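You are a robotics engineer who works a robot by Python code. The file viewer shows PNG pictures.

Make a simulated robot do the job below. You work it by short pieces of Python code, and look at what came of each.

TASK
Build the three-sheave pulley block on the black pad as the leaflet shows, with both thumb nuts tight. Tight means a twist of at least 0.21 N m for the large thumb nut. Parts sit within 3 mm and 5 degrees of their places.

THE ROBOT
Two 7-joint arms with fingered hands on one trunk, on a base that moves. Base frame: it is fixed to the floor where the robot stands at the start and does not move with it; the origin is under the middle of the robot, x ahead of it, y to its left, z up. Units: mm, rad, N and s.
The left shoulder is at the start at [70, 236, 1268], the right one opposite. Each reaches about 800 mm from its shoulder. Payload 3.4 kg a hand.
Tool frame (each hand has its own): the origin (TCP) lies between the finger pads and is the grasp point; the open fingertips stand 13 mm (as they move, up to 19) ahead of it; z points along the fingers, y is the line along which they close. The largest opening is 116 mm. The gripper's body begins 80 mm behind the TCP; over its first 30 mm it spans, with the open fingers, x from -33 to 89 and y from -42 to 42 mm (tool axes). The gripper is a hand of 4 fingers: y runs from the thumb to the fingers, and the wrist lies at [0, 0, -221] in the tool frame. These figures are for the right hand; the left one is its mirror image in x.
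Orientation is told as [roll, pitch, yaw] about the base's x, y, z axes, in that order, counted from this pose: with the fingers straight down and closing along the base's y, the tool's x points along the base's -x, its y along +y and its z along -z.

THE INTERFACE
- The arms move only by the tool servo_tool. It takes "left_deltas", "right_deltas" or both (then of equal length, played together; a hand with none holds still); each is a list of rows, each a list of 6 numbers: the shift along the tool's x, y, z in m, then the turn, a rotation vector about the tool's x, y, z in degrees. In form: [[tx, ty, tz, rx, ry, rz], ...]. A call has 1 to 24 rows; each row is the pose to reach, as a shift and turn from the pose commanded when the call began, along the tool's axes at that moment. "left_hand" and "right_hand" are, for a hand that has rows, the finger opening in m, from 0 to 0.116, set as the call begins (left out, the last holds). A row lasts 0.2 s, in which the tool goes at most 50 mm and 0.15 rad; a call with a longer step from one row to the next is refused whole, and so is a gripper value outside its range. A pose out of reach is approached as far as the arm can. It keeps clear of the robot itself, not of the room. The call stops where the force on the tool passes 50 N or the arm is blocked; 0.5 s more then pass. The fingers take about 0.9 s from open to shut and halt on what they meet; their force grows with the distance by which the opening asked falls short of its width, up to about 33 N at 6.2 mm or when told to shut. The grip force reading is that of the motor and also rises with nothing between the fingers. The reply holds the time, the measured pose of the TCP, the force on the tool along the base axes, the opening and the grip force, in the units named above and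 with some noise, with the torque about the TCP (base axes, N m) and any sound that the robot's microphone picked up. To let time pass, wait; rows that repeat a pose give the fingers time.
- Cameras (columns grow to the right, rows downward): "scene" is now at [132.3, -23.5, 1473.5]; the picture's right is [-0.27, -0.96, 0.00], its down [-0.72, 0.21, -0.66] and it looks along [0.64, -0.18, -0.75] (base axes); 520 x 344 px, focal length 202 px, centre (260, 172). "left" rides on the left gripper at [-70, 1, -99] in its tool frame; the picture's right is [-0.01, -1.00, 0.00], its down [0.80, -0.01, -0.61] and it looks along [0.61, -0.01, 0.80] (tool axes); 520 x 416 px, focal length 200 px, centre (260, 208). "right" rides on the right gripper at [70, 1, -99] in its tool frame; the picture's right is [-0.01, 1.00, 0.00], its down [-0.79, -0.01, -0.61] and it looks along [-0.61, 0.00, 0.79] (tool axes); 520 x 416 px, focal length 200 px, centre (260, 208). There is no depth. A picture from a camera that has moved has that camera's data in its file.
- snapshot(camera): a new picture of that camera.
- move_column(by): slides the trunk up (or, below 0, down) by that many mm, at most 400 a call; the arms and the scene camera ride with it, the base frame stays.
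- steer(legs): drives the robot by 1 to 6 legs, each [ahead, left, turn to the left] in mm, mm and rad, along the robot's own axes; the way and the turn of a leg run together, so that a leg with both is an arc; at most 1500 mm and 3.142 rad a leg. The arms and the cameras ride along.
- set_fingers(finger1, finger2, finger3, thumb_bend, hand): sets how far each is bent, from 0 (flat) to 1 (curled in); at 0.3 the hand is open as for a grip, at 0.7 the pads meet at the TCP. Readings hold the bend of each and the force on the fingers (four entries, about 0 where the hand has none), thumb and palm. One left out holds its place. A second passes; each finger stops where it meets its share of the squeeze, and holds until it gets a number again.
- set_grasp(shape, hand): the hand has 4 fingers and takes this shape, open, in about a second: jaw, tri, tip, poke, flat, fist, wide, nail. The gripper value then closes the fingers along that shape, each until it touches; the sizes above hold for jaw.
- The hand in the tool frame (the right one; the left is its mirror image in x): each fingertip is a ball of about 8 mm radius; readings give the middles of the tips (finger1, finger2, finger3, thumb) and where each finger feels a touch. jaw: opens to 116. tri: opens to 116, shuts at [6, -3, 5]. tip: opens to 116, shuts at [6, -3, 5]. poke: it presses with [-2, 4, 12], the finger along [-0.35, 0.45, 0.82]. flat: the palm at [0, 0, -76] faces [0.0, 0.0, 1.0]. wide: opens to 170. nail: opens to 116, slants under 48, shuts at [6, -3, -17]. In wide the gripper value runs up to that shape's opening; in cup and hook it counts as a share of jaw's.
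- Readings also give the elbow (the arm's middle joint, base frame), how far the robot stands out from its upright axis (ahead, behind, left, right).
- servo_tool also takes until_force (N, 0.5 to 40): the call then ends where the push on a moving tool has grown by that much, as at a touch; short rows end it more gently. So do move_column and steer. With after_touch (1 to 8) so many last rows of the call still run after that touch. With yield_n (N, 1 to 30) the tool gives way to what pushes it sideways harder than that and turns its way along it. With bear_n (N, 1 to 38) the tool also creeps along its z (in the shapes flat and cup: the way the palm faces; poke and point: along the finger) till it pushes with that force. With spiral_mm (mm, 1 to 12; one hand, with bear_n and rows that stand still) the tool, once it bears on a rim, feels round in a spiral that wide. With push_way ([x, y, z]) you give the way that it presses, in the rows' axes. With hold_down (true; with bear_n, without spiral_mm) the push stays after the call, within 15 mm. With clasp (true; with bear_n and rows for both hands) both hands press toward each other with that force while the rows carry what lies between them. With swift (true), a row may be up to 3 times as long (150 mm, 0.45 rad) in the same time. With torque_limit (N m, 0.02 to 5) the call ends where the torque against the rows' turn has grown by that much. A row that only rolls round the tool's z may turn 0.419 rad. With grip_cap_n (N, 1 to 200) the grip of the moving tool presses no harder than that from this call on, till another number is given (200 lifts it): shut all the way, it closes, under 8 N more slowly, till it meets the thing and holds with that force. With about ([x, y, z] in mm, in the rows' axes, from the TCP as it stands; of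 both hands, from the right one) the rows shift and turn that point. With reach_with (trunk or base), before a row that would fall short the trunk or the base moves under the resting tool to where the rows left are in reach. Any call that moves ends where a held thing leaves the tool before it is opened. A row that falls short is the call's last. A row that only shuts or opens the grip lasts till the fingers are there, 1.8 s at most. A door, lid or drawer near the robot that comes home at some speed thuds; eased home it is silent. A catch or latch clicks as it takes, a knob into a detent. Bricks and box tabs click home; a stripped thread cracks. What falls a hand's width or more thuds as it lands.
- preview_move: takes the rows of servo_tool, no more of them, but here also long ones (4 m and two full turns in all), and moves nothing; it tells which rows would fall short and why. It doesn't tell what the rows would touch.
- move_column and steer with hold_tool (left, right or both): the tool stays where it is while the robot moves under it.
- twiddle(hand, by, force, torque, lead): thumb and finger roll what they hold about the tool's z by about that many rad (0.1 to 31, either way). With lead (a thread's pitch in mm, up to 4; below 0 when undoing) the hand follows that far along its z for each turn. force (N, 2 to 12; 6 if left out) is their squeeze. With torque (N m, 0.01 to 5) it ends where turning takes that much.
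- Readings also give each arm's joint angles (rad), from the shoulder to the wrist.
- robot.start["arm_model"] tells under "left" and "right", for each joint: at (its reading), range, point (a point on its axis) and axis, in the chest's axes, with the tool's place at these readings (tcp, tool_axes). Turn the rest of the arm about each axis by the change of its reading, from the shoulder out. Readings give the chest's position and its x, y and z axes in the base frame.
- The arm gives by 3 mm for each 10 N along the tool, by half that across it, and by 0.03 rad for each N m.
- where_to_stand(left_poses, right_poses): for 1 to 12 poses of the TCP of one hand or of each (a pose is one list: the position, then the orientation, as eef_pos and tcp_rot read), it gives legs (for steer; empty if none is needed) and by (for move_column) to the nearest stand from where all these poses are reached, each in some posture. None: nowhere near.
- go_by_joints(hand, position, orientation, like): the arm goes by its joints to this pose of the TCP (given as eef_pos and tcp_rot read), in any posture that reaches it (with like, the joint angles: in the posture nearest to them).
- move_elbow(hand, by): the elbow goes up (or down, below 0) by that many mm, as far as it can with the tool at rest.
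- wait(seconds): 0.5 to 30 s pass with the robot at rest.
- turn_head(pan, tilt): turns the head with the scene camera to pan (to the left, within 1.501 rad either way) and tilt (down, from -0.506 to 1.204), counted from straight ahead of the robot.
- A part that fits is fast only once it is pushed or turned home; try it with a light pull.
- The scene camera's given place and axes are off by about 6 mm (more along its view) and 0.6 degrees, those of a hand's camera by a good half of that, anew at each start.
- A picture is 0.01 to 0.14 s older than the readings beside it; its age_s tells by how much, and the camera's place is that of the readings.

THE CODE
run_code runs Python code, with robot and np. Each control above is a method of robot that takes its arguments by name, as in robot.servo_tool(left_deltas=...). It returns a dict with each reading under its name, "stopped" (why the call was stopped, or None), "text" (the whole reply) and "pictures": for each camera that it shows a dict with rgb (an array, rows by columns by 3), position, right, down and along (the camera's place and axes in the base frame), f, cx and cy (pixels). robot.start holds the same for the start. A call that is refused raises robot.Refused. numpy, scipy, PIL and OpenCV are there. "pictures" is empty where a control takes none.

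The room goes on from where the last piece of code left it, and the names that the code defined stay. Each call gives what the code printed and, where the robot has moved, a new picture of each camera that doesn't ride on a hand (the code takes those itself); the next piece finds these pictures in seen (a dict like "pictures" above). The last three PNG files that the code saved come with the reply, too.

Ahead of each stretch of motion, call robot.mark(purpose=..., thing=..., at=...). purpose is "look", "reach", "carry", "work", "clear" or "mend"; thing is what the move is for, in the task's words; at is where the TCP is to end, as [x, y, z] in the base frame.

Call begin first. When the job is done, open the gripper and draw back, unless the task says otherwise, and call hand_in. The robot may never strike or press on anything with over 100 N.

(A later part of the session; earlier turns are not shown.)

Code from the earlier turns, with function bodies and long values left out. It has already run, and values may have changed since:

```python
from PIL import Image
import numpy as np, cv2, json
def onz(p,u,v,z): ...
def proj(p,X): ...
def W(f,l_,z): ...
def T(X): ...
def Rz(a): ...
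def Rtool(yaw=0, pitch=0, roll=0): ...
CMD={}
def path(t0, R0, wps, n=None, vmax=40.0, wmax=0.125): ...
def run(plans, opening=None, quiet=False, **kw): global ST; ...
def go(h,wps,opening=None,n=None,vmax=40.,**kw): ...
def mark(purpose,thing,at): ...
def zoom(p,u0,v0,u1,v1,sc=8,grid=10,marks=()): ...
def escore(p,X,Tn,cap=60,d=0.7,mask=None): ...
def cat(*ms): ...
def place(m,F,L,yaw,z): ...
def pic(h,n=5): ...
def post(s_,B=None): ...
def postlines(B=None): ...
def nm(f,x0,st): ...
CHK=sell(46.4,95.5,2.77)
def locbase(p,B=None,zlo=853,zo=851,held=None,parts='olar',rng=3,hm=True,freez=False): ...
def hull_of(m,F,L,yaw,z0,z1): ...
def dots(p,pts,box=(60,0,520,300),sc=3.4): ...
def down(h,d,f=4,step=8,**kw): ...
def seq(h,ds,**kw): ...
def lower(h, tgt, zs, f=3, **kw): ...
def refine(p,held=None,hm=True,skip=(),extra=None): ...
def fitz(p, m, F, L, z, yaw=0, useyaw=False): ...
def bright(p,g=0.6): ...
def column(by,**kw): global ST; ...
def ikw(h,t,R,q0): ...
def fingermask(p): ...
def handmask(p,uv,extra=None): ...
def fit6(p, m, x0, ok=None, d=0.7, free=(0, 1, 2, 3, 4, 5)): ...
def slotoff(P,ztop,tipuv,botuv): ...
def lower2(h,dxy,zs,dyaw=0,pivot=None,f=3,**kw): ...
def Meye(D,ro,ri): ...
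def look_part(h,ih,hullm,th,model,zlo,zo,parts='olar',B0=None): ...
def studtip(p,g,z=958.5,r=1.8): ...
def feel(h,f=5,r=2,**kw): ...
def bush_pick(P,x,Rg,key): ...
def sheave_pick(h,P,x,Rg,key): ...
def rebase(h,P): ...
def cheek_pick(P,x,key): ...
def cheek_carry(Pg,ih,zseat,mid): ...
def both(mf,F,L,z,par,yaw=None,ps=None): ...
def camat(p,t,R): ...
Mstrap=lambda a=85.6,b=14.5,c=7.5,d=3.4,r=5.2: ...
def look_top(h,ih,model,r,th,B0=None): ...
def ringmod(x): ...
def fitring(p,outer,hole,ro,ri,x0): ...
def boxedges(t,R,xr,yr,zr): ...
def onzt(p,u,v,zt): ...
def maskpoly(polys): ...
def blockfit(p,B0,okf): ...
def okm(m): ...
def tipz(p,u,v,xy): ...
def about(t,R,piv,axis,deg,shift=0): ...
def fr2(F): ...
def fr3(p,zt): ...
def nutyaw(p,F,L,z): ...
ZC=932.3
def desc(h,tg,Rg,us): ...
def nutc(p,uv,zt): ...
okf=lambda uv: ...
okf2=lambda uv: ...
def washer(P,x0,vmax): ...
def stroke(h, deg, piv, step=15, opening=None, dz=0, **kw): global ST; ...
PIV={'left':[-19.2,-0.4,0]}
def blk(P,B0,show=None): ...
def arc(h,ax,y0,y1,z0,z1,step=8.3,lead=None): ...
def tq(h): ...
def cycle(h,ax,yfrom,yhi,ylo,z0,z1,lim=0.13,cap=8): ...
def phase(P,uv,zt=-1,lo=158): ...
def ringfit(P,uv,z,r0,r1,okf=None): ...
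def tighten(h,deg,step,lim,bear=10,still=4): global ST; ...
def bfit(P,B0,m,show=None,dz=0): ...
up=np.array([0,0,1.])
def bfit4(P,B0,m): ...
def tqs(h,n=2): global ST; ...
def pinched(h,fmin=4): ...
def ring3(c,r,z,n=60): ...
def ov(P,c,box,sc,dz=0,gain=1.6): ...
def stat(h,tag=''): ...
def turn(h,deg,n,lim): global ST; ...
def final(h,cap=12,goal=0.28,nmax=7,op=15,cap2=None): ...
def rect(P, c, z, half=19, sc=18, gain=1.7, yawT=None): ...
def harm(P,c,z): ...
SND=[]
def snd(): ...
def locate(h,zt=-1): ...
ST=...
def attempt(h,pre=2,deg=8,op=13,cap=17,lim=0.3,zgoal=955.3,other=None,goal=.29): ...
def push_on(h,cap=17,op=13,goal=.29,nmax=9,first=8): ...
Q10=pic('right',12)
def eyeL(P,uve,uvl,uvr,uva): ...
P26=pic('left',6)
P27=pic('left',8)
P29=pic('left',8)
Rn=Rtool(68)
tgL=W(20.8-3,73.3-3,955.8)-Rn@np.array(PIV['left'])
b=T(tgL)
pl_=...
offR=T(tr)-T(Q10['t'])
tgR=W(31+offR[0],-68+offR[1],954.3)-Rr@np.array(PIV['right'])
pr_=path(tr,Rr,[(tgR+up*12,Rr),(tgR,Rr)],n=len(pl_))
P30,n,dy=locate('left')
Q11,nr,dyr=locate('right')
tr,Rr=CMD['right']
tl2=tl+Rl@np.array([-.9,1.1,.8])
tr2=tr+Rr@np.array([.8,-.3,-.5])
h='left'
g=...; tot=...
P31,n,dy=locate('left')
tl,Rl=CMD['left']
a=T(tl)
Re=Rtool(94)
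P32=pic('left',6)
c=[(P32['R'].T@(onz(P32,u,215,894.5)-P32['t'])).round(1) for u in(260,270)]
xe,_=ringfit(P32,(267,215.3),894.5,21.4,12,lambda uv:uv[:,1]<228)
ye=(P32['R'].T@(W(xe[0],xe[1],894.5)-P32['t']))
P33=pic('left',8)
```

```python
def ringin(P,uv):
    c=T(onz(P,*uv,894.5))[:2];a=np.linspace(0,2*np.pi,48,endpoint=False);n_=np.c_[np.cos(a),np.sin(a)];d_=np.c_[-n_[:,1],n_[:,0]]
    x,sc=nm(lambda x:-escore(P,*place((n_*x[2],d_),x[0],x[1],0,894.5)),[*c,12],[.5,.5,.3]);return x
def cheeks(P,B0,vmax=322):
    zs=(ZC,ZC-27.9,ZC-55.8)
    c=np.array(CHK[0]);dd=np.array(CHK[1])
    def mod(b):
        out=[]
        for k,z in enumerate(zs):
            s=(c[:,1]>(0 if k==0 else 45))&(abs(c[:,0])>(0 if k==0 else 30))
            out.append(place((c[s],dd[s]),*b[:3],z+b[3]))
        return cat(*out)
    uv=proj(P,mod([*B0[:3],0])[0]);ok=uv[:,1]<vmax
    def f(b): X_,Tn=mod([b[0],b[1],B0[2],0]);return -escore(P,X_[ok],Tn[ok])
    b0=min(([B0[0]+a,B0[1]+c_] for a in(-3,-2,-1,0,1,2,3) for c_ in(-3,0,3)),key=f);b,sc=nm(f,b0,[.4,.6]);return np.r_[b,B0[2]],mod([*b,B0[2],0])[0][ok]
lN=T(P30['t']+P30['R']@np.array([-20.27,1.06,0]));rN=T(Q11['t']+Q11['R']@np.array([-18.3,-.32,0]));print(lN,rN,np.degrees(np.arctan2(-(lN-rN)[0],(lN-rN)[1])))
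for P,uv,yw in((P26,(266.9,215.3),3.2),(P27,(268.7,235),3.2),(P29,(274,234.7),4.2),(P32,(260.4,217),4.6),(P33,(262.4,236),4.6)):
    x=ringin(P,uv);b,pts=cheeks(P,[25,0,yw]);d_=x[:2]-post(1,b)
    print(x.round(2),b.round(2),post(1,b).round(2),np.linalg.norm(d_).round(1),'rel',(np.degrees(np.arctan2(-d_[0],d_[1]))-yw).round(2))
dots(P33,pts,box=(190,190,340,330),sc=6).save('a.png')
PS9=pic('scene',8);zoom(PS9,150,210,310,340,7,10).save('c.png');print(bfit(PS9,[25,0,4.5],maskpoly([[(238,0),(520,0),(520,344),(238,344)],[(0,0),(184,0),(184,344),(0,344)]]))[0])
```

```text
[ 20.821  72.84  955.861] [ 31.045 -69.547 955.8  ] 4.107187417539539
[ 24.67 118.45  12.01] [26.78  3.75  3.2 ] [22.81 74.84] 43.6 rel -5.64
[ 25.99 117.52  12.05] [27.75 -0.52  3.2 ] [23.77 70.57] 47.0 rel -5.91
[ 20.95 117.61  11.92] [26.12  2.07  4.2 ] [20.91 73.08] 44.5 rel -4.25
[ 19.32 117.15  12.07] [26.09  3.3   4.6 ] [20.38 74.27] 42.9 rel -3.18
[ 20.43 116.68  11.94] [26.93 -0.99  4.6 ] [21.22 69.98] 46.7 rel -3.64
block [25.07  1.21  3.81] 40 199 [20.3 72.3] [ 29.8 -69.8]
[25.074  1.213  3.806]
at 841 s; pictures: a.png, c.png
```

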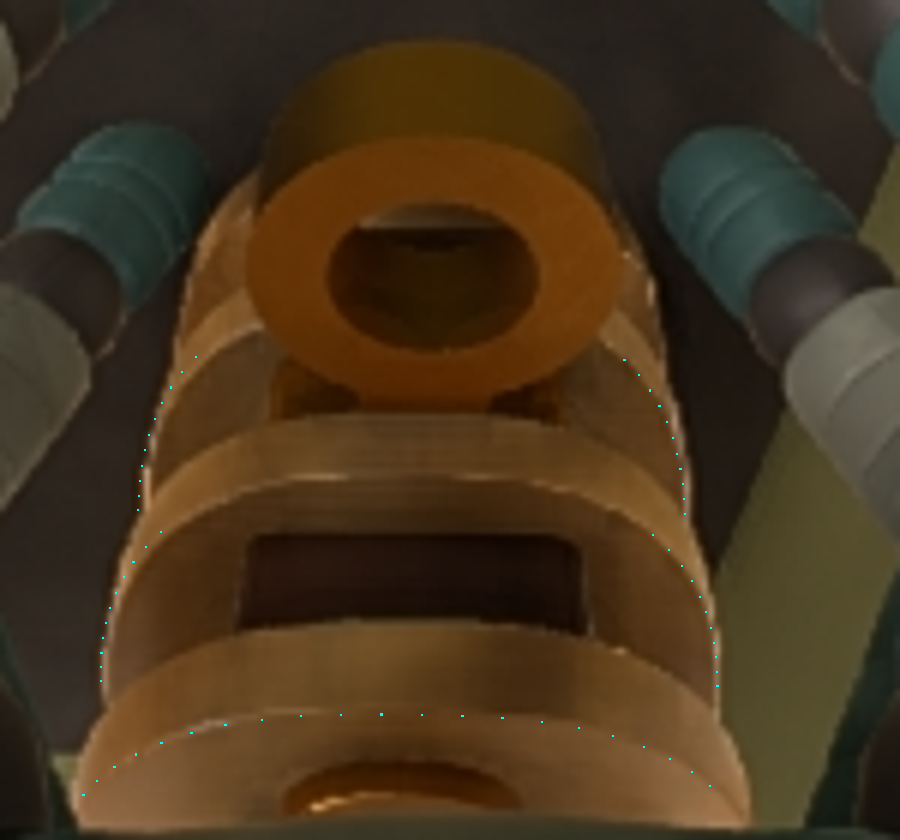

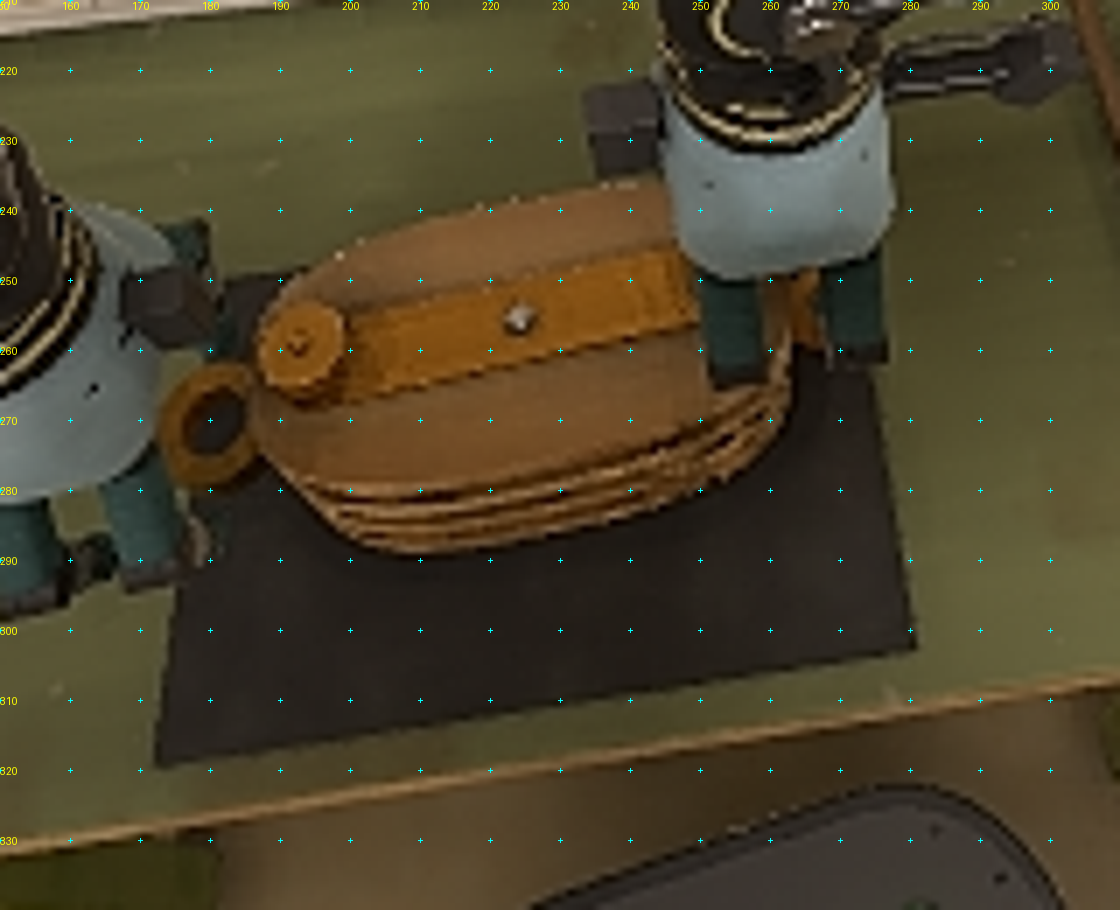

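```python
t,R=CMD['left'];d=R@np.array([0,1.,0]);d[2]=0
mark('mend','large eye',t+d*9)
run({'left':[(t+d*s,R) for s in(2.5,5.2,7.4,9)]},until_force=2.5);snd();print(ST['left_finger forces'],ST['right_finger forces'])
P34=pic('left',8);zoom(P34,190,150,340,330,6,10).save('a.png')
def eyerel(P,yw,uv0):
    best=None
    for du in(-6,-3,0,3,6):
        c=T(onz(P,uv0[0]+du,uv0[1],894.5))[:2];a=np.linspace(0,2*np.pi,48,endpoint=False);n_=np.c_[np.cos(a),np.sin(a)];d_=np.c_[-n_[:,1],n_[:,0]]
        x,sc=nm(lambda x:-escore(P,*place((n_*12,d_),x[0],x[1],0,894.5)),[*c],[.7,.7])
        if best is None or sc>best[1]: best=(x,sc)
    x=best[0];b,pts=cheeks(P,[26,0,yw]);d_=x[:2]-post(1,b)
    print(x.round(2),proj(P,W(*x,894.5)[None]).round(1),b.round(2),post(1,b).round(2),np.linalg.norm(d_).round(1),'rel',(np.degrees(np.arctan2(-d_[0],d_[1]))-yw).round(2))
eyerel(P33,4.1,(262,236));eyerel(P34,4.1,(272,236))
```

```text
left T [  8.6 138.1 889.8] rpy [ 0.2  0.4 94.4] meas-cmd [ 3.6  1.2 -2.2] F [0.5 0.2 0.8] w 52.3 grip 0.1 q [ 0.96  0.94 -1.42  2.27 -2.06  1.53  1.24] stop: None t 842.7
["left joints allow a turn about the tool's z of: [4.363, -2.094]"]
[0.0, 0.0, 0.6, 0.1, 0.1, 0.0] [0.1, 0.1, 0.1, 0.0, 0.1, 0.0]
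[ 20.43 116.68] [[262.1 236.8]] [26.36 -1.17  4.1 ] [21.27 69.85] 46.8 rel -3.07
[ 19.8 116.8] [[274.5 236.2]] [25.88 -0.85  4.1 ] [20.78 70.17] 46.6 rel -2.89
at 843 s; pictures: scene, a.png
```

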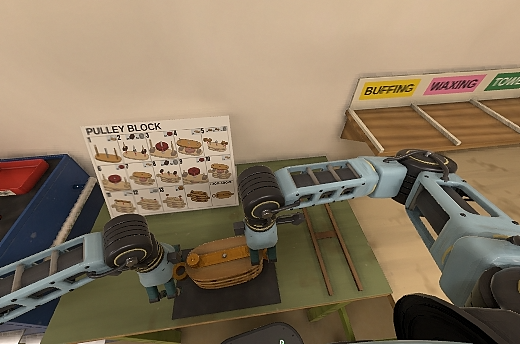

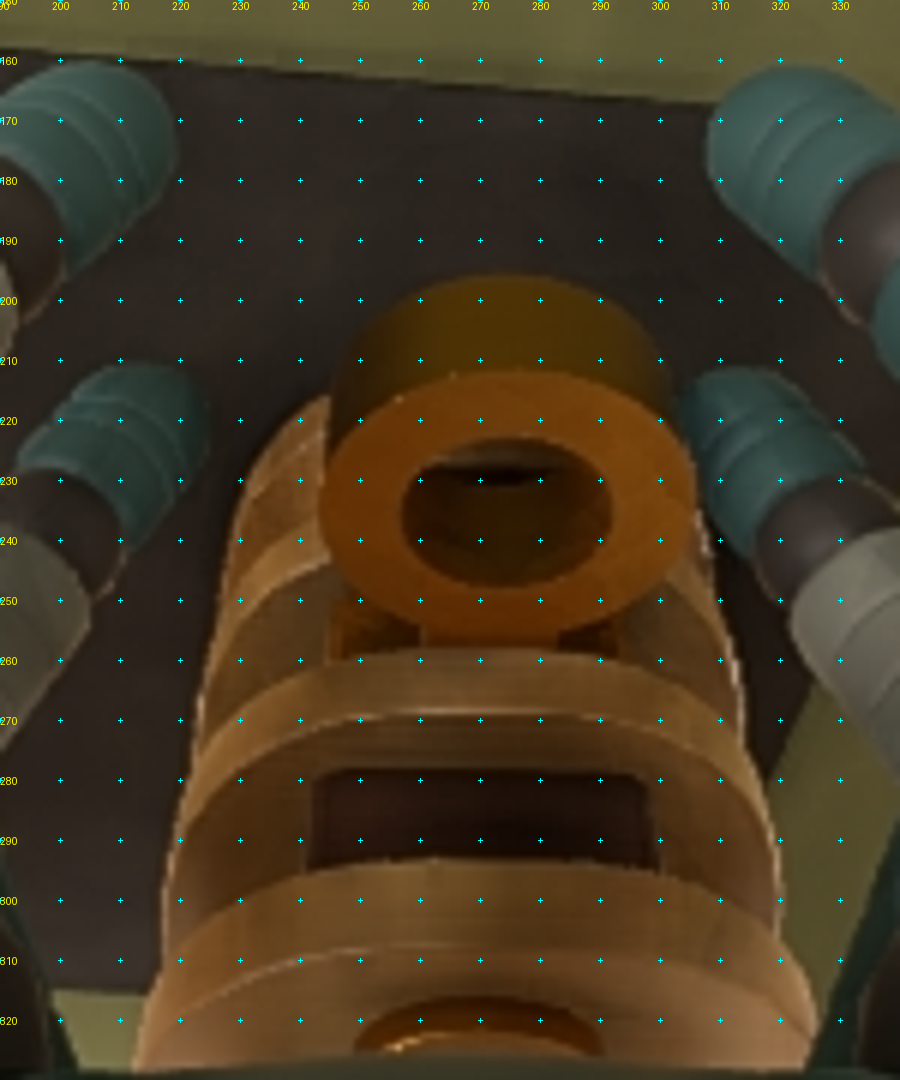

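```python
t,R=CMD['left']
run({'left':[(t+d*s,R) for s in(1.1,2.2)]},until_force=2.5);snd();print(ST['left_finger forces'],ST['right_finger forces'])
P35=pic('left',8);zoom(P35,190,150,340,330,6,10).save('a.png');eyerel(P35,4.1,(274,236))
```

```text
left T [  5.9 138.4 891.3] rpy [-0.1  0.4 94.4] meas-cmd [ 3.1  1.7 -0.7] F [2.4 0.4 0.4] w 52.1 grip 0.0 q [ 0.96  0.95 -1.42  2.28 -2.06  1.53  1.25] stop: None t 843.5
["left joints allow a turn about the tool's z of: [4.363, -2.094]"]
[0.0, 0.1, 1.6, 0.0, 0.0, 0.0] [0.1, 0.0, 0.0, 0.0, 0.1, 0.0]
[ 18.1  116.44] [[275.6 235.8]] [25.    3.49  4.1 ] [19.91 74.51] 42.0 rel -1.64
at 844 s; pictures: scene, a.png
```

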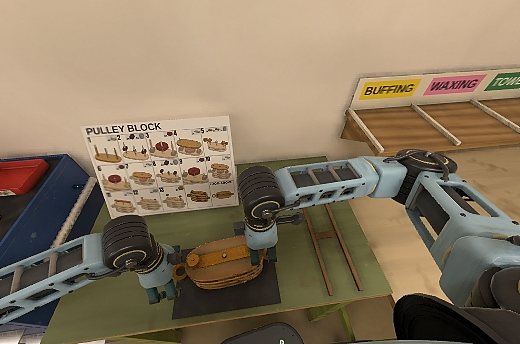

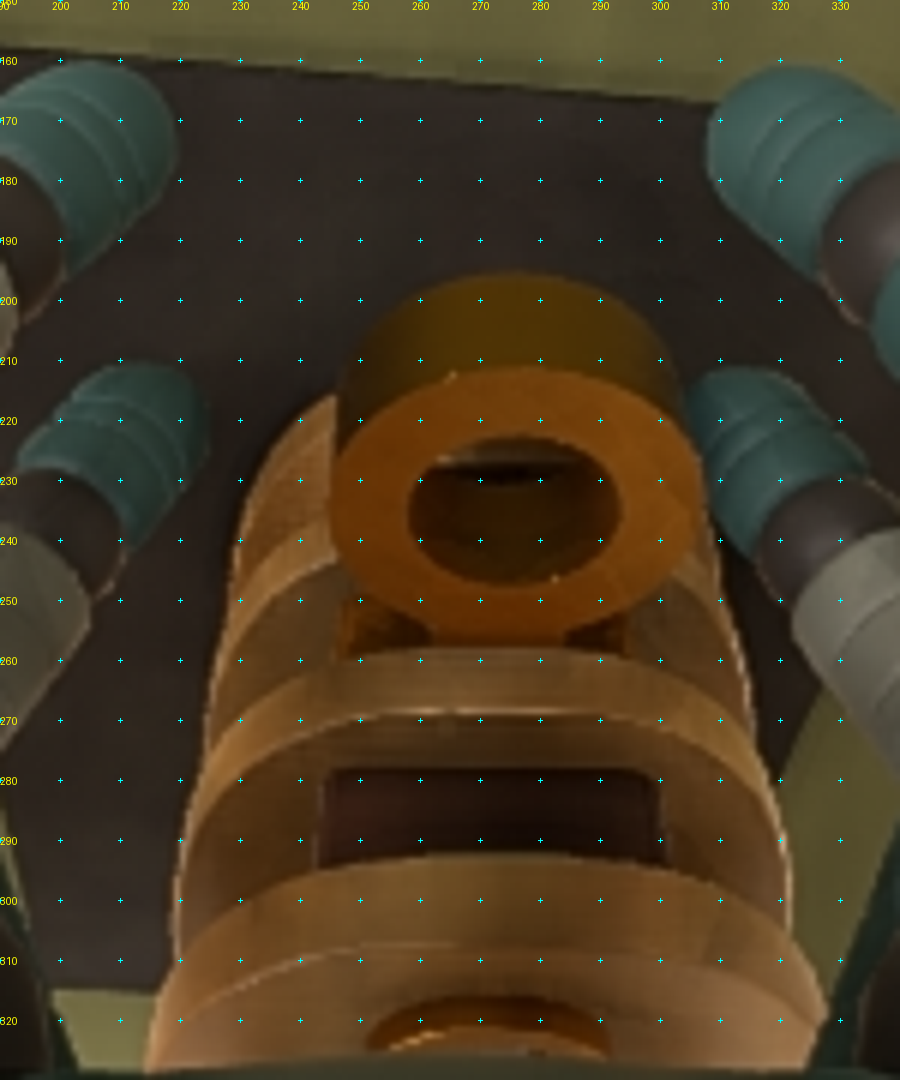

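```python
t,R=CMD['left']
run({'left':[(t+d*s,R) for s in(1.2,2.6)]},until_force=2.5);snd();print(ST['left_finger forces'],ST['right_finger forces'])
P36=pic('left',8);zoom(P36,190,150,340,330,6,10).save('a.png');eyerel(P36,4.9,(274,236))
```

```text
left T [  4.4 138.6 890.9] rpy [ 0.1  0.5 94.6] meas-cmd [ 4.2  2.1 -1.1] F [2.5 1.8 0.3] w 52.1 grip 0.0 q [ 0.96  0.95 -1.42  2.29 -2.06  1.53  1.25] stop: None t 844.5
["left joints allow a turn about the tool's z of: [4.363, -2.094]"]
[0.0, 0.1, 2.7, 0.0, 0.1, 0.1] [0.1, 0.0, 0.1, 0.1, 0.1, 0.0]
[ 15.64 117.38] [[275.7 236.3]] [25.52 -0.04  4.9 ] [19.44 70.9 ] 46.6 rel -0.23
at 845 s; pictures: scene, a.png
```

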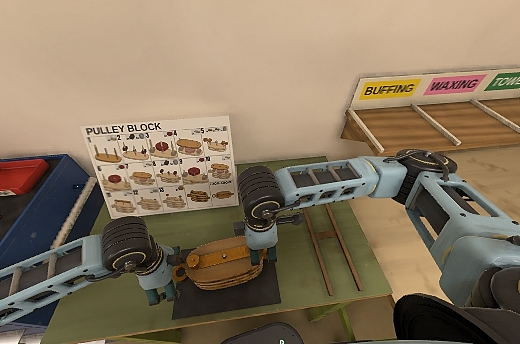

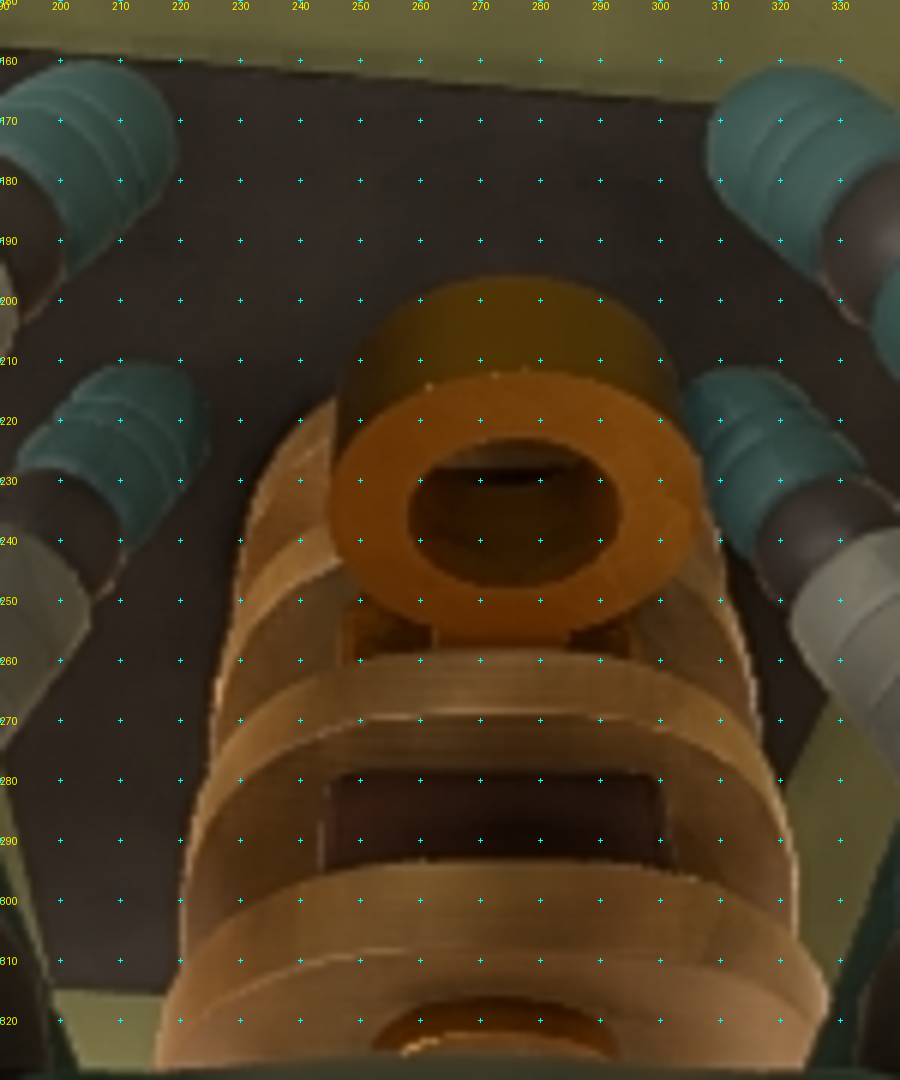

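```python
tl,Rl=CMD['left'];a=T(tl);Rn=Rtool(116)
tgL=W(19.3-3.8,72-2.8,955.8)-Rn@np.array(PIV['left']);b=T(tgL)
mark('reach','thumb nut',tgL)
run({'left':[(tl-d*2,Rl),(tl-d*5+up*2,Rl)]+path(tl-d*5+up*2,Rl,[(W(a[0]+7,a[1]+1,910),Rl),(W(a[0]+9,a[1]-1,965),Rtool(98)),(W(b[0]-2,b[1]+28,984),Rtool(110)),(W(b[0],b[1]+2,974),Rn),(tgL,Rn)])});snd()
P37,n,dy=locate('left');Q12,nr,dyr=locate('right');zoom(P37,150,0,400,300,3.6,20).save('a.png')
lN=T(P37['t']+P37['R']@n);rN=T(Q12['t']+Q12['R']@nr);yw=np.degrees(np.arctan2(-(lN-rN)[0],(lN-rN)[1]));print(lN,rN,yw,ST['right_finger forces'])
uv=proj(P37,W(15.6,117.4,894.5)[None])[0];x,pts=ringfit(P37,uv,894.5,21.4,12,lambda q:q[:,1]<uv[1]+20);d_=x[:2]-lN[:2];print(x,np.linalg.norm(d_),np.degrees(np.arctan2(-d_[0],d_[1]))-yw)
```

```text
left T [ 26.6  56.5 954.3] rpy [  0.1   0.2 116.3] meas-cmd [ 3.   4.5 -1.5] F [ 0.1  0.7 -0.1] w 51.7 grip 0.1 q [ 1.1   0.6  -1.35  2.19 -1.92  1.74  1.83] stop: None t 847.0
["left joints allow a turn about the tool's z of: [4.887, -1.222]"]
nut in tool [-20.     1.61  -1.33] flats -1.4 phase 24.96 44
nut in tool [-18.16   0.13   0.2 ] flats -0.9 phase 31.29 33
[ 19.356  72.893 955.462] [ 31.883 -69.753 955.325] 5.0190166293264005 [0.0, 0.0, 0.0, 0.0, 0.0, 0.0]
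[ 15.706 117.674  21.198  11.914] 44.928855011620406 -0.3601875290003189
at 847 s; pictures: scene, a.png
```

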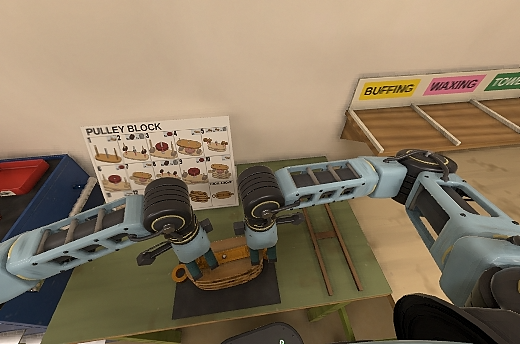

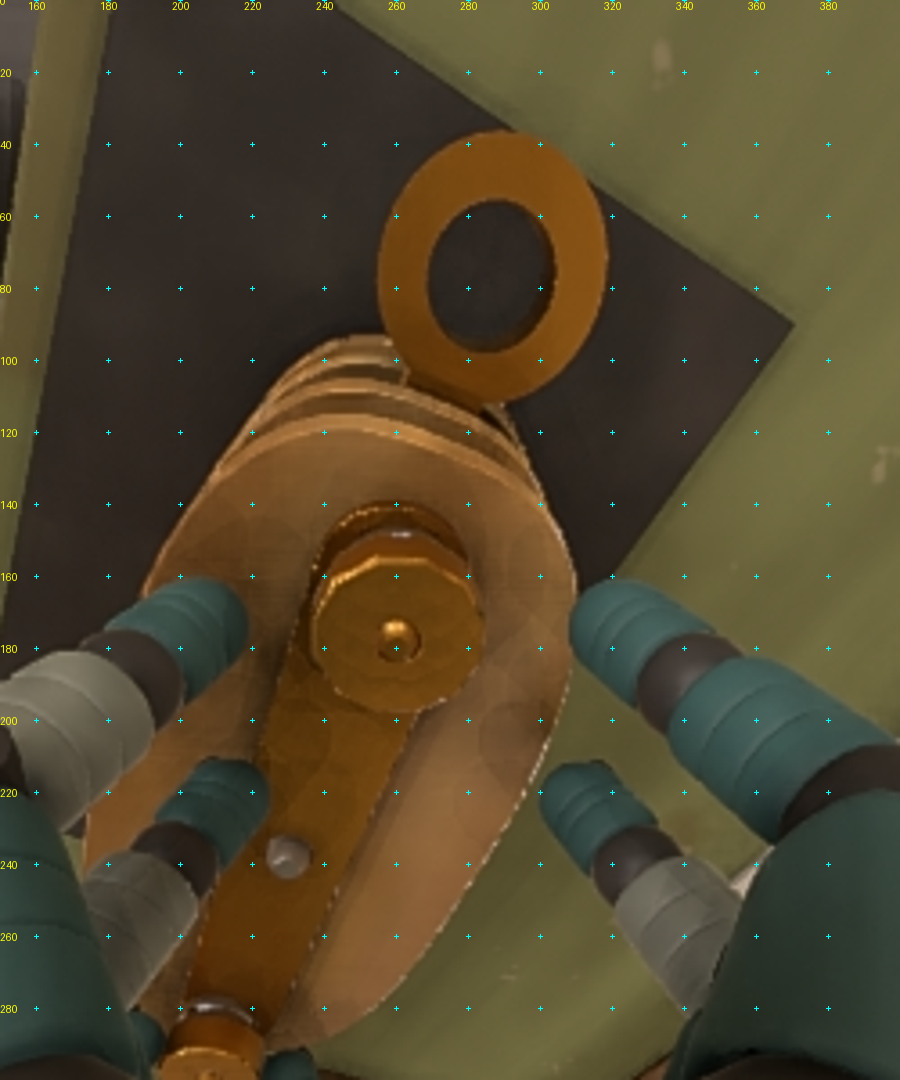

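```python
h='left';tl,Rl=CMD[h];tl2=tl+Rl@np.array([-.7,1.6,-.5])
mark('work','thumb nut',tl2)
run({h:[(tl+(tl2-tl)*.6,Rl),(tl2,Rl)]},{h:31},quiet=True);snd()
run({h:[CMD[h]]},{h:13},grip_cap_n=19,quiet=True);snd();g=stat(h,'closed');best=0;m=0;goal=.295;hist=[]
for k in range(10):
    if (len(hist)>1 and hist[-1]>=goal and hist[-2]>=goal-.06) or best>.34 or g<33.5 or not pinched(h,9): break
    dg=float(np.clip((goal+.01-m)/0.012,3,16))
    g=turn(h,dg,3 if dg>10 else 2 if dg>4 else 1,float(np.clip(.38-m,.08,.3)));snd();m=tq(h)[2];hist.append(m);best=max(best,m)
run({h:[CMD[h]]},{h:40},quiet=True);snd();stat(h,'open');print('best',best)
P38,n,dy=locate('left');zoom(P38,205,125,325,235,7).save('a.png');print(SND)
```

```text
closed t 849.4 yaw 116.3 z 954.0 w 19.9 gap 35.8 ff [16.8, 16.6] F [-0.9 -0.7  0.9] tq -0.001 other [0.0, 0.0, 0.1, 0.0, 0.0, 0.1] stop False
21s t 851.2 yaw 100.7 z 955.3 w 19.3 gap 35.8 ff [16.6, 17.6] F [ 0.9 -0.3 -0.6] tq 0.075 other [0.1, 0.2, 0.0, 0.0, 0.0, 0.1] stop False
15s t 852.3 yaw 84.5 z 954.6 w 19.6 gap 36.1 ff [17.1, 18.4] F [ 1.2  1.6 -0.6] tq 0.129 other [0.1, 0.4, 0.0, 0.0, 0.0, 0.0] stop False
13s t 853.6 yaw 69.8 z 956.5 w 19.0 gap 36.4 ff [18.1, 19.1] F [ 0.8  1.1 -1.3] tq 0.216 other [0.0, 1.1, 0.0, 0.0, 0.0, 0.0] stop False
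12s t 854.7 yaw 62.8 z 955.8 w 18.9 gap 35.6 ff [17.8, 20.1] F [ 2.4 -0.2 -0.7] tq 0.283 other [0.0, 1.7, 0.0, 0.1, 0.0, 0.1] stop False
15s t 855.8 yaw 59.8 z 956.3 w 18.9 gap 36.4 ff [18.3, 20.5] F [1.7 0.1 0.4] tq 0.266 other [0.1, 2.0, 0.0, 0.0, 0.1, 0.1] stop False
11s t 856.7 yaw 56.6 z 955.2 w 18.9 gap 36.4 ff [18.8, 20.5] F [ 2.6 -0.9 -0.1] tq 0.261 other [0.0, 1.9, 0.0, 0.0, 0.0, 0.0] stop False
10s t 857.6 yaw 53.0 z 955.5 w 18.9 gap 36.4 ff [19.2, 22.0] F [ 3.6 -0.9 -0.2] tq 0.353 other [0.0, 2.1, 0.0, 0.0, 0.0, 0.1] stop False
open t 859.6 yaw 52.5 z 956.1 w 40.4 gap 56.7 ff [0.1, 0.0] F [-0.  -0.5  0.8] tq -0.014 other [0.0, 0.1, 0.1, 0.0, 0.0, 0.0] stop False
best 0.353
nut in tool [-19.98  -1.12  -0.47] flats 11.8 phase 4.27 41
[]
at 860 s; pictures: scene, a.png
```

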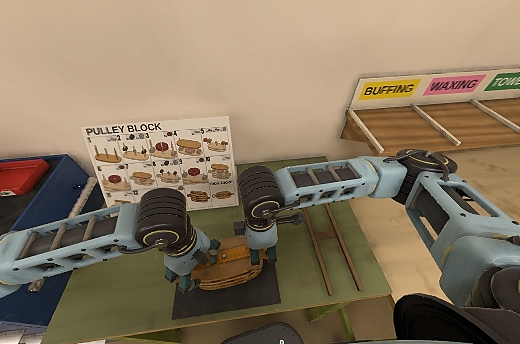

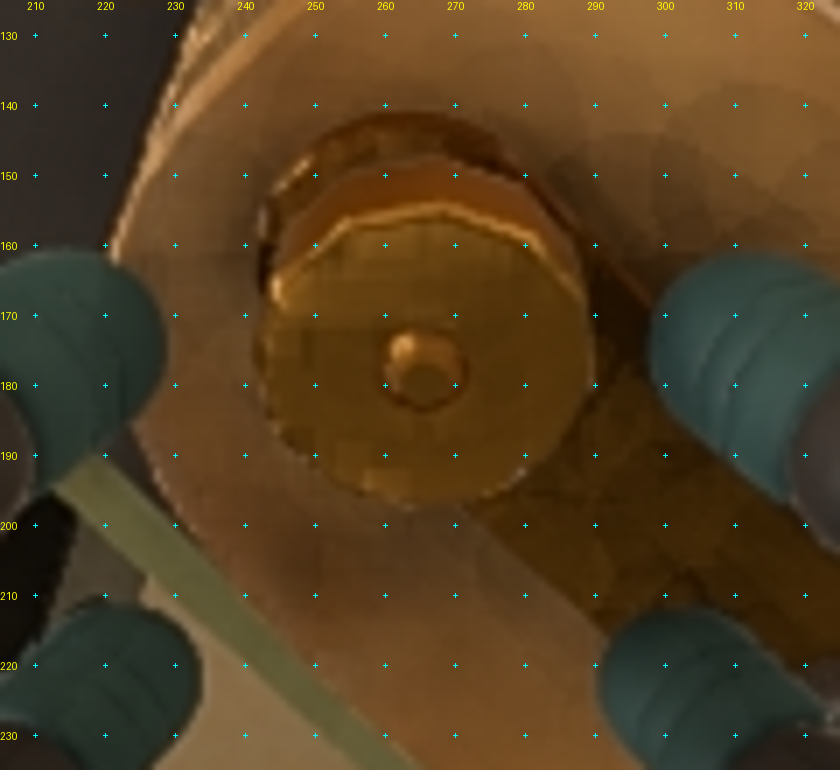

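```python
Q13,nr,dyr=locate('right')
tl,Rl=CMD['left'];ax=tl+Rl@np.array([n[0],n[1],0]);pv=np.array(PIV['left'],float);pl_=[]
for k in(.15,.42,.7,.9,1):
    Rk=Rz(np.radians(29*k))@Rl;c=tl+Rl@pv;c=c+(ax-c)*k;pl_.append((c-Rk@pv,Rk))
mark('work','thumb nut',CMD['right'][0])
run({'left':pl_},{'left':34},quiet=True);snd()
run({'left':[CMD['left']]*2},{'left':27},quiet=True);print(ST['left_finger forces'],ST['right_finger forces'])
r=push_on('right',goal=.28,first=8,nmax=4)
Q14,nr,dyr=locate('right');zoom(Q14,215,175,310,260,8).save('a.png');print(SND)
```

```text
nut in tool [-18.29  -0.46  -0.13] flats -5.4 phase 26.76 34
[1.8, 0.0, 0.0, 0.0, 1.7, 0.1] [0.0, 0.1, 0.0, 0.0, 0.1, 0.0]
closed t 867.8 yaw 92.1 z 955.7 w 17.4 gap 36.9 ff [15.2, 15.1] F [ 0.5 -0.  -0.6] tq 0.06 other [0.6, 0.0, 0.0, 0.1, 0.6, 0.0] stop False
11s t 868.7 yaw 84.6 z 955.9 w 17.4 gap 36.9 ff [17.2, 17.0] F [ 0.3 -0.6 -0.1] tq 0.248 other [0.4, 0.0, 0.0, 0.0, 0.9, 0.0] stop False
5s t 869.4 yaw 81.7 z 955.9 w 17.5 gap 36.9 ff [19.1, 16.7] F [-2.4 -0.7 -1.1] tq 0.267 other [0.3, 0.1, 0.1, 0.0, 1.2, 0.0] stop False
6s t 870.0 yaw 78.8 z 955.2 w 17.5 gap 36.9 ff [19.5, 17.9] F [-2.2  0.5 -1. ] tq 0.336 other [0.1, 0.0, 0.0, 0.0, 1.4, 0.1] stop False
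open t 871.1 yaw 78.0 z 955.6 w 36.2 gap 52.1 ff [0.0, 0.0] F [-0.4  0.6 -0.1] tq 0.01 other [0.3, 0.1, 0.0, 0.0, 0.8, 0.0] stop False
best 0.336
nut in tool [-18.04   1.07   0.27] flats 2.5 phase 20.71 35
[]
at 871 s; pictures: scene, a.png
```

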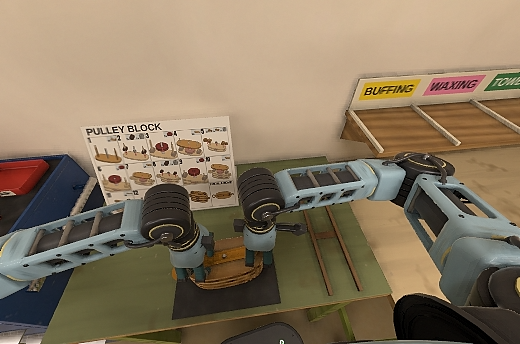

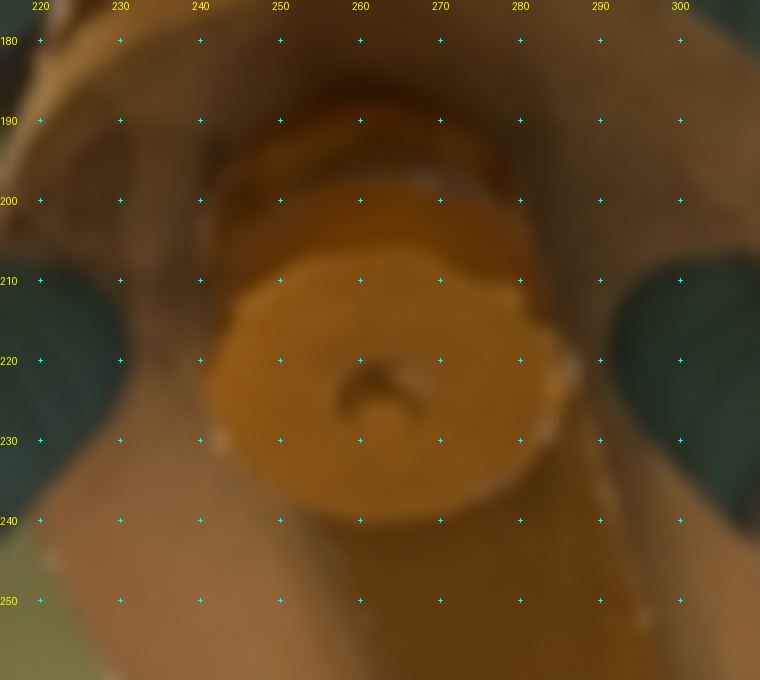

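```python
tl,Rl=CMD['left'];tr,Rr=CMD['right'];a=T(tr);a2=T(tl)
mark('clear','pulley block',W(15,200,1020))
run({'left':[(tl,Rl)]+path(tl,Rl,[(tl+up*18,Rl),(W(a2[0]+2,a2[1]+18,990),Rtool(93))],n=5),'right':[(tr,Rr)]+path(tr,Rr,[(tr+up*18,Rr),(W(a[0],a[1]-6,992),Rtool(92))],n=5)},{'left':75,'right':75});snd()
P40=pic('left',10);Q15=pic('right',12)
zoom(P40,130,0,400,310,3.6,20).save('a.png');zoom(Q15,130,20,400,320,3.6,20).save('b.png')
```

```text
left T [ 17.4  71.  987.7] rpy [ 0.2  0.4 93.2] meas-cmd [ 3.7  2.3 -2.3] F [-0.1 -0.3 -1.4] w 75.9 grip 0.0 q [ 1.19  0.68 -1.32  2.27 -1.8   1.75  1.45] stop: None t 873.4
right T [ 27.1 -94.4 994.2] rpy [ 0.3 -0.3 91.9] meas-cmd [1.1 0.5 2.2] F [-1.  -0.1  0.2] w 73.8 grip 0.1 q [ 1.21  0.65 -1.33  2.3  -1.78  1.76  1.71] stop: None t 873.4
["left joints allow a turn about the tool's z of: [4.363, -1.571]", "right joints allow a turn about the tool's z of: [1.396, -4.712]"]
at 873 s; pictures: scene, a.png, b.png
```

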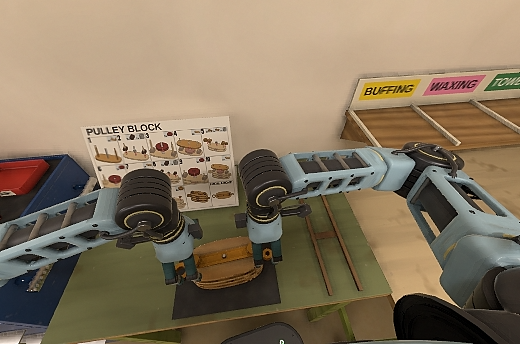

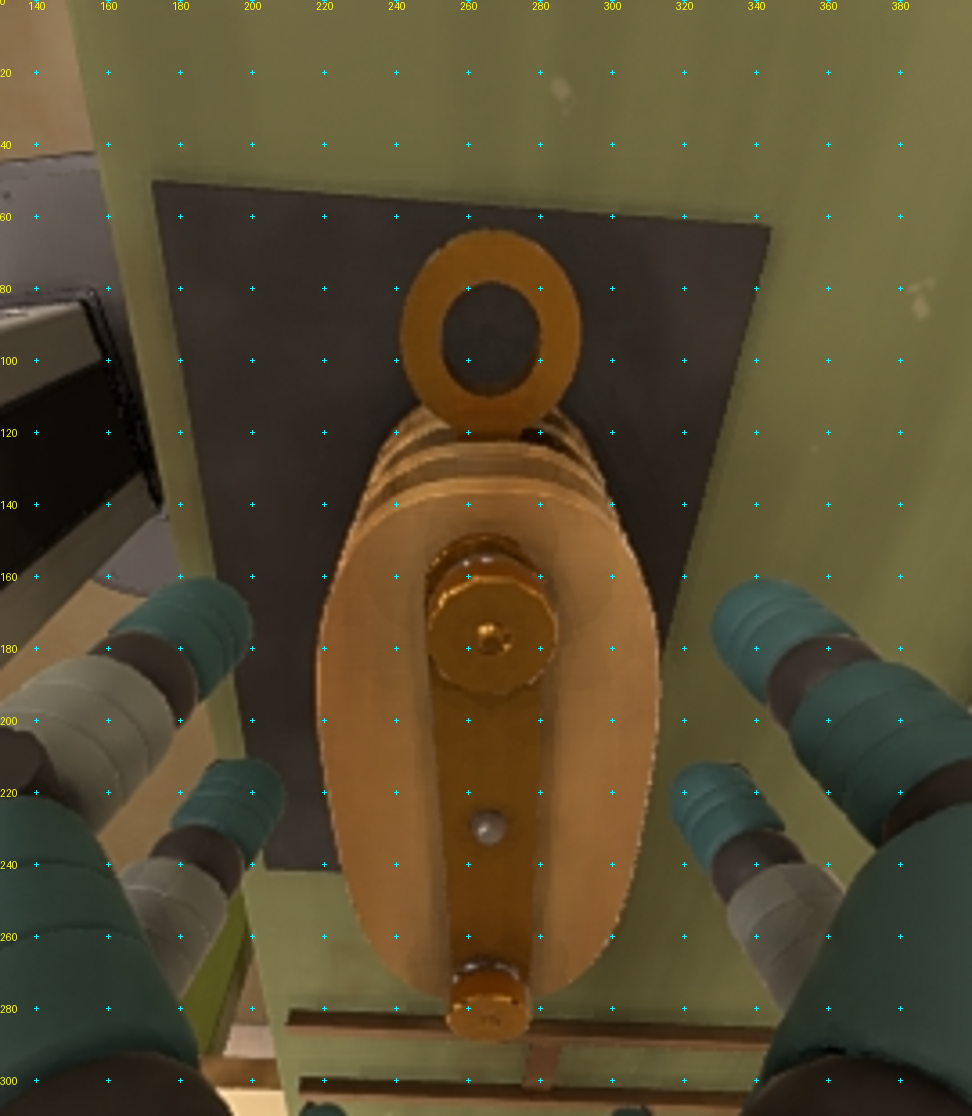

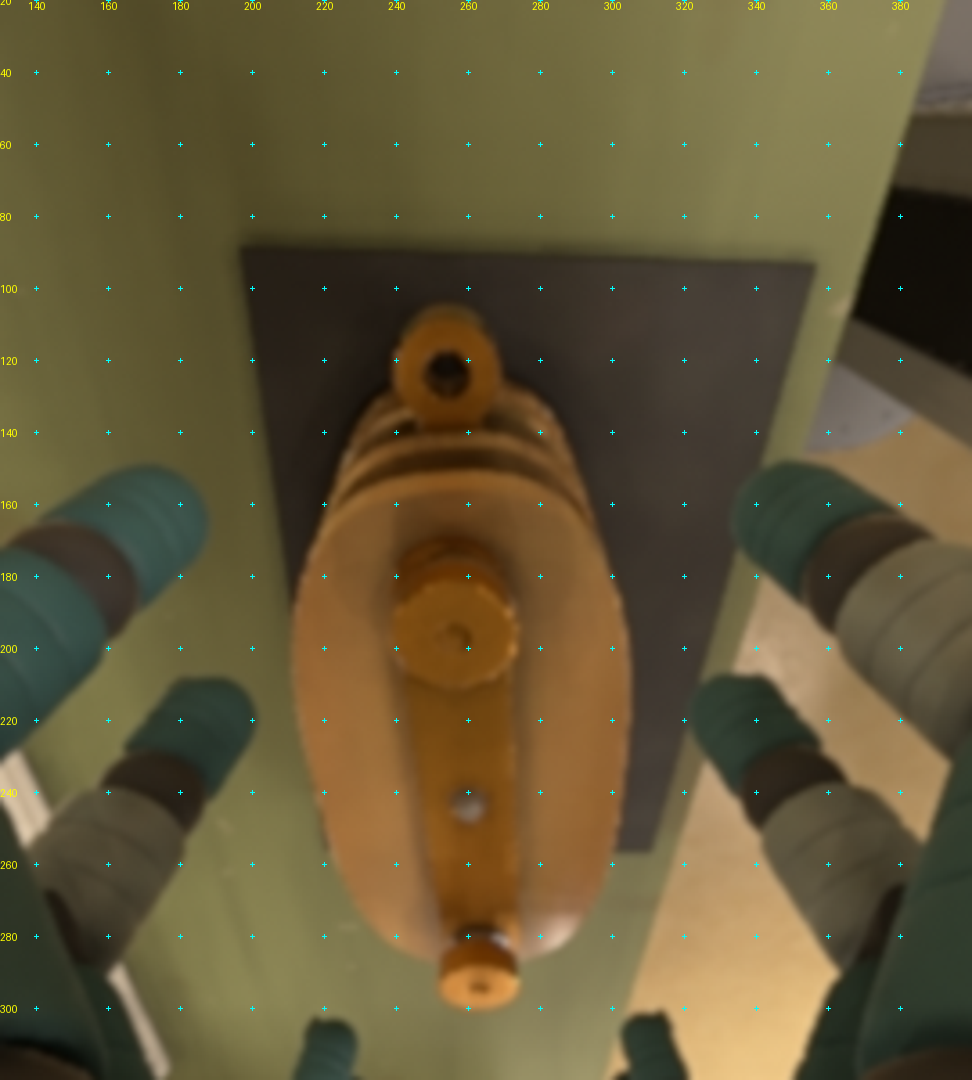

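```python
xe,lL,by,pts=eyeL(P40,(266.2,93.5),(266.7,177),(266,282.5),(265.7,230))
xr,ptr=ringfit(Q15,(254.2,123.3),894.5,13,5.8,lambda uv:uv[:,1]<134)
r=nutyaw(Q15,*T(onz(Q15,256.3,196.5,954.3)))[0][:2];l=T(onz(Q15,263,293.8,954.3))[:2];by2=np.degrees(np.arctan2(-(l-r)[0],(l-r)[1]));d_=xr[:2]-r
print('right eye rel',np.degrees(np.arctan2(d_[0],-d_[1]))-by2,by2)
mark('clear','pulley block',W(12,235,1030))
run({'left':path(*CMD['left'],[(W(12,140,1015),Rtool(92)),(W(10,235,1025),Rtool(92))]),'right':path(*CMD['right'],[(W(30,-165,1015),Rtool(92)),(W(35,-255,1025),Rtool(92))])});snd()
P41=pic('left',8);Q16=pic('right',8);PSf=pic('scene',8)
Image.fromarray(np.hstack([np.array(zoom(P41,205,170,315,330,6,0)),np.array(zoom(Q16,205,170,315,330,6,0))])).save('a.png')
Image.fromarray(np.asarray(PSf['rgb']).astype(np.uint8)).resize((1300,860),Image.BICUBIC).save('b.png')
zoom(PSf,160,220,300,325,8,0).save('c.png')
```

```text
eye [ 18.  117.5  21.3  11.9] L [20.68 71.9 ] R [ 30.9 -68.3] axle [25.3  4.4] block yaw 4.17 eye dist 45.7 eye rel -0.76
right eye rel 0.7301163697805562 4.055154250665082
left T [  11.3  226.1 1023.3] rpy [ 0.3  0.2 92.3] meas-cmd [ 1.3 -8.9 -1.7] F [-0.1  0.1 -0.7] w 75.9 grip 0.1 q [ 1.17  1.27 -1.13  2.36 -1.61  1.69  0.96] stop: None t 875.3
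right T [  36.8 -221.7 1023.5] rpy [ 0.4 -0.2 92. ] meas-cmd [ 1.8 33.3 -1.5] F [ 0.4 -0.4  0.4] w 73.8 grip 0.1 q [ 1.18  1.23 -1.14  2.52 -1.6   1.7   1.36] stop: None t 875.3
['right hand out of reach, approached as far as the arm can: row 6 (row 6: joint 4 at its end (1 is at the shoulder); short by 19.0 mm and 0.0 rad)', "left joints allow a turn about the tool's z of: [3.84, -1.92]", "right joints allow a turn about the tool's z of: [1.571, -4.363]"]
['right hand out of reach, approached as far as the arm can: row 6 (row 6: joint 4 at its end (1 is at the shoulder); short by 19.0 mm and 0.0 rad)']
at 875 s; pictures: scene, a.png, b.png, c.png
```

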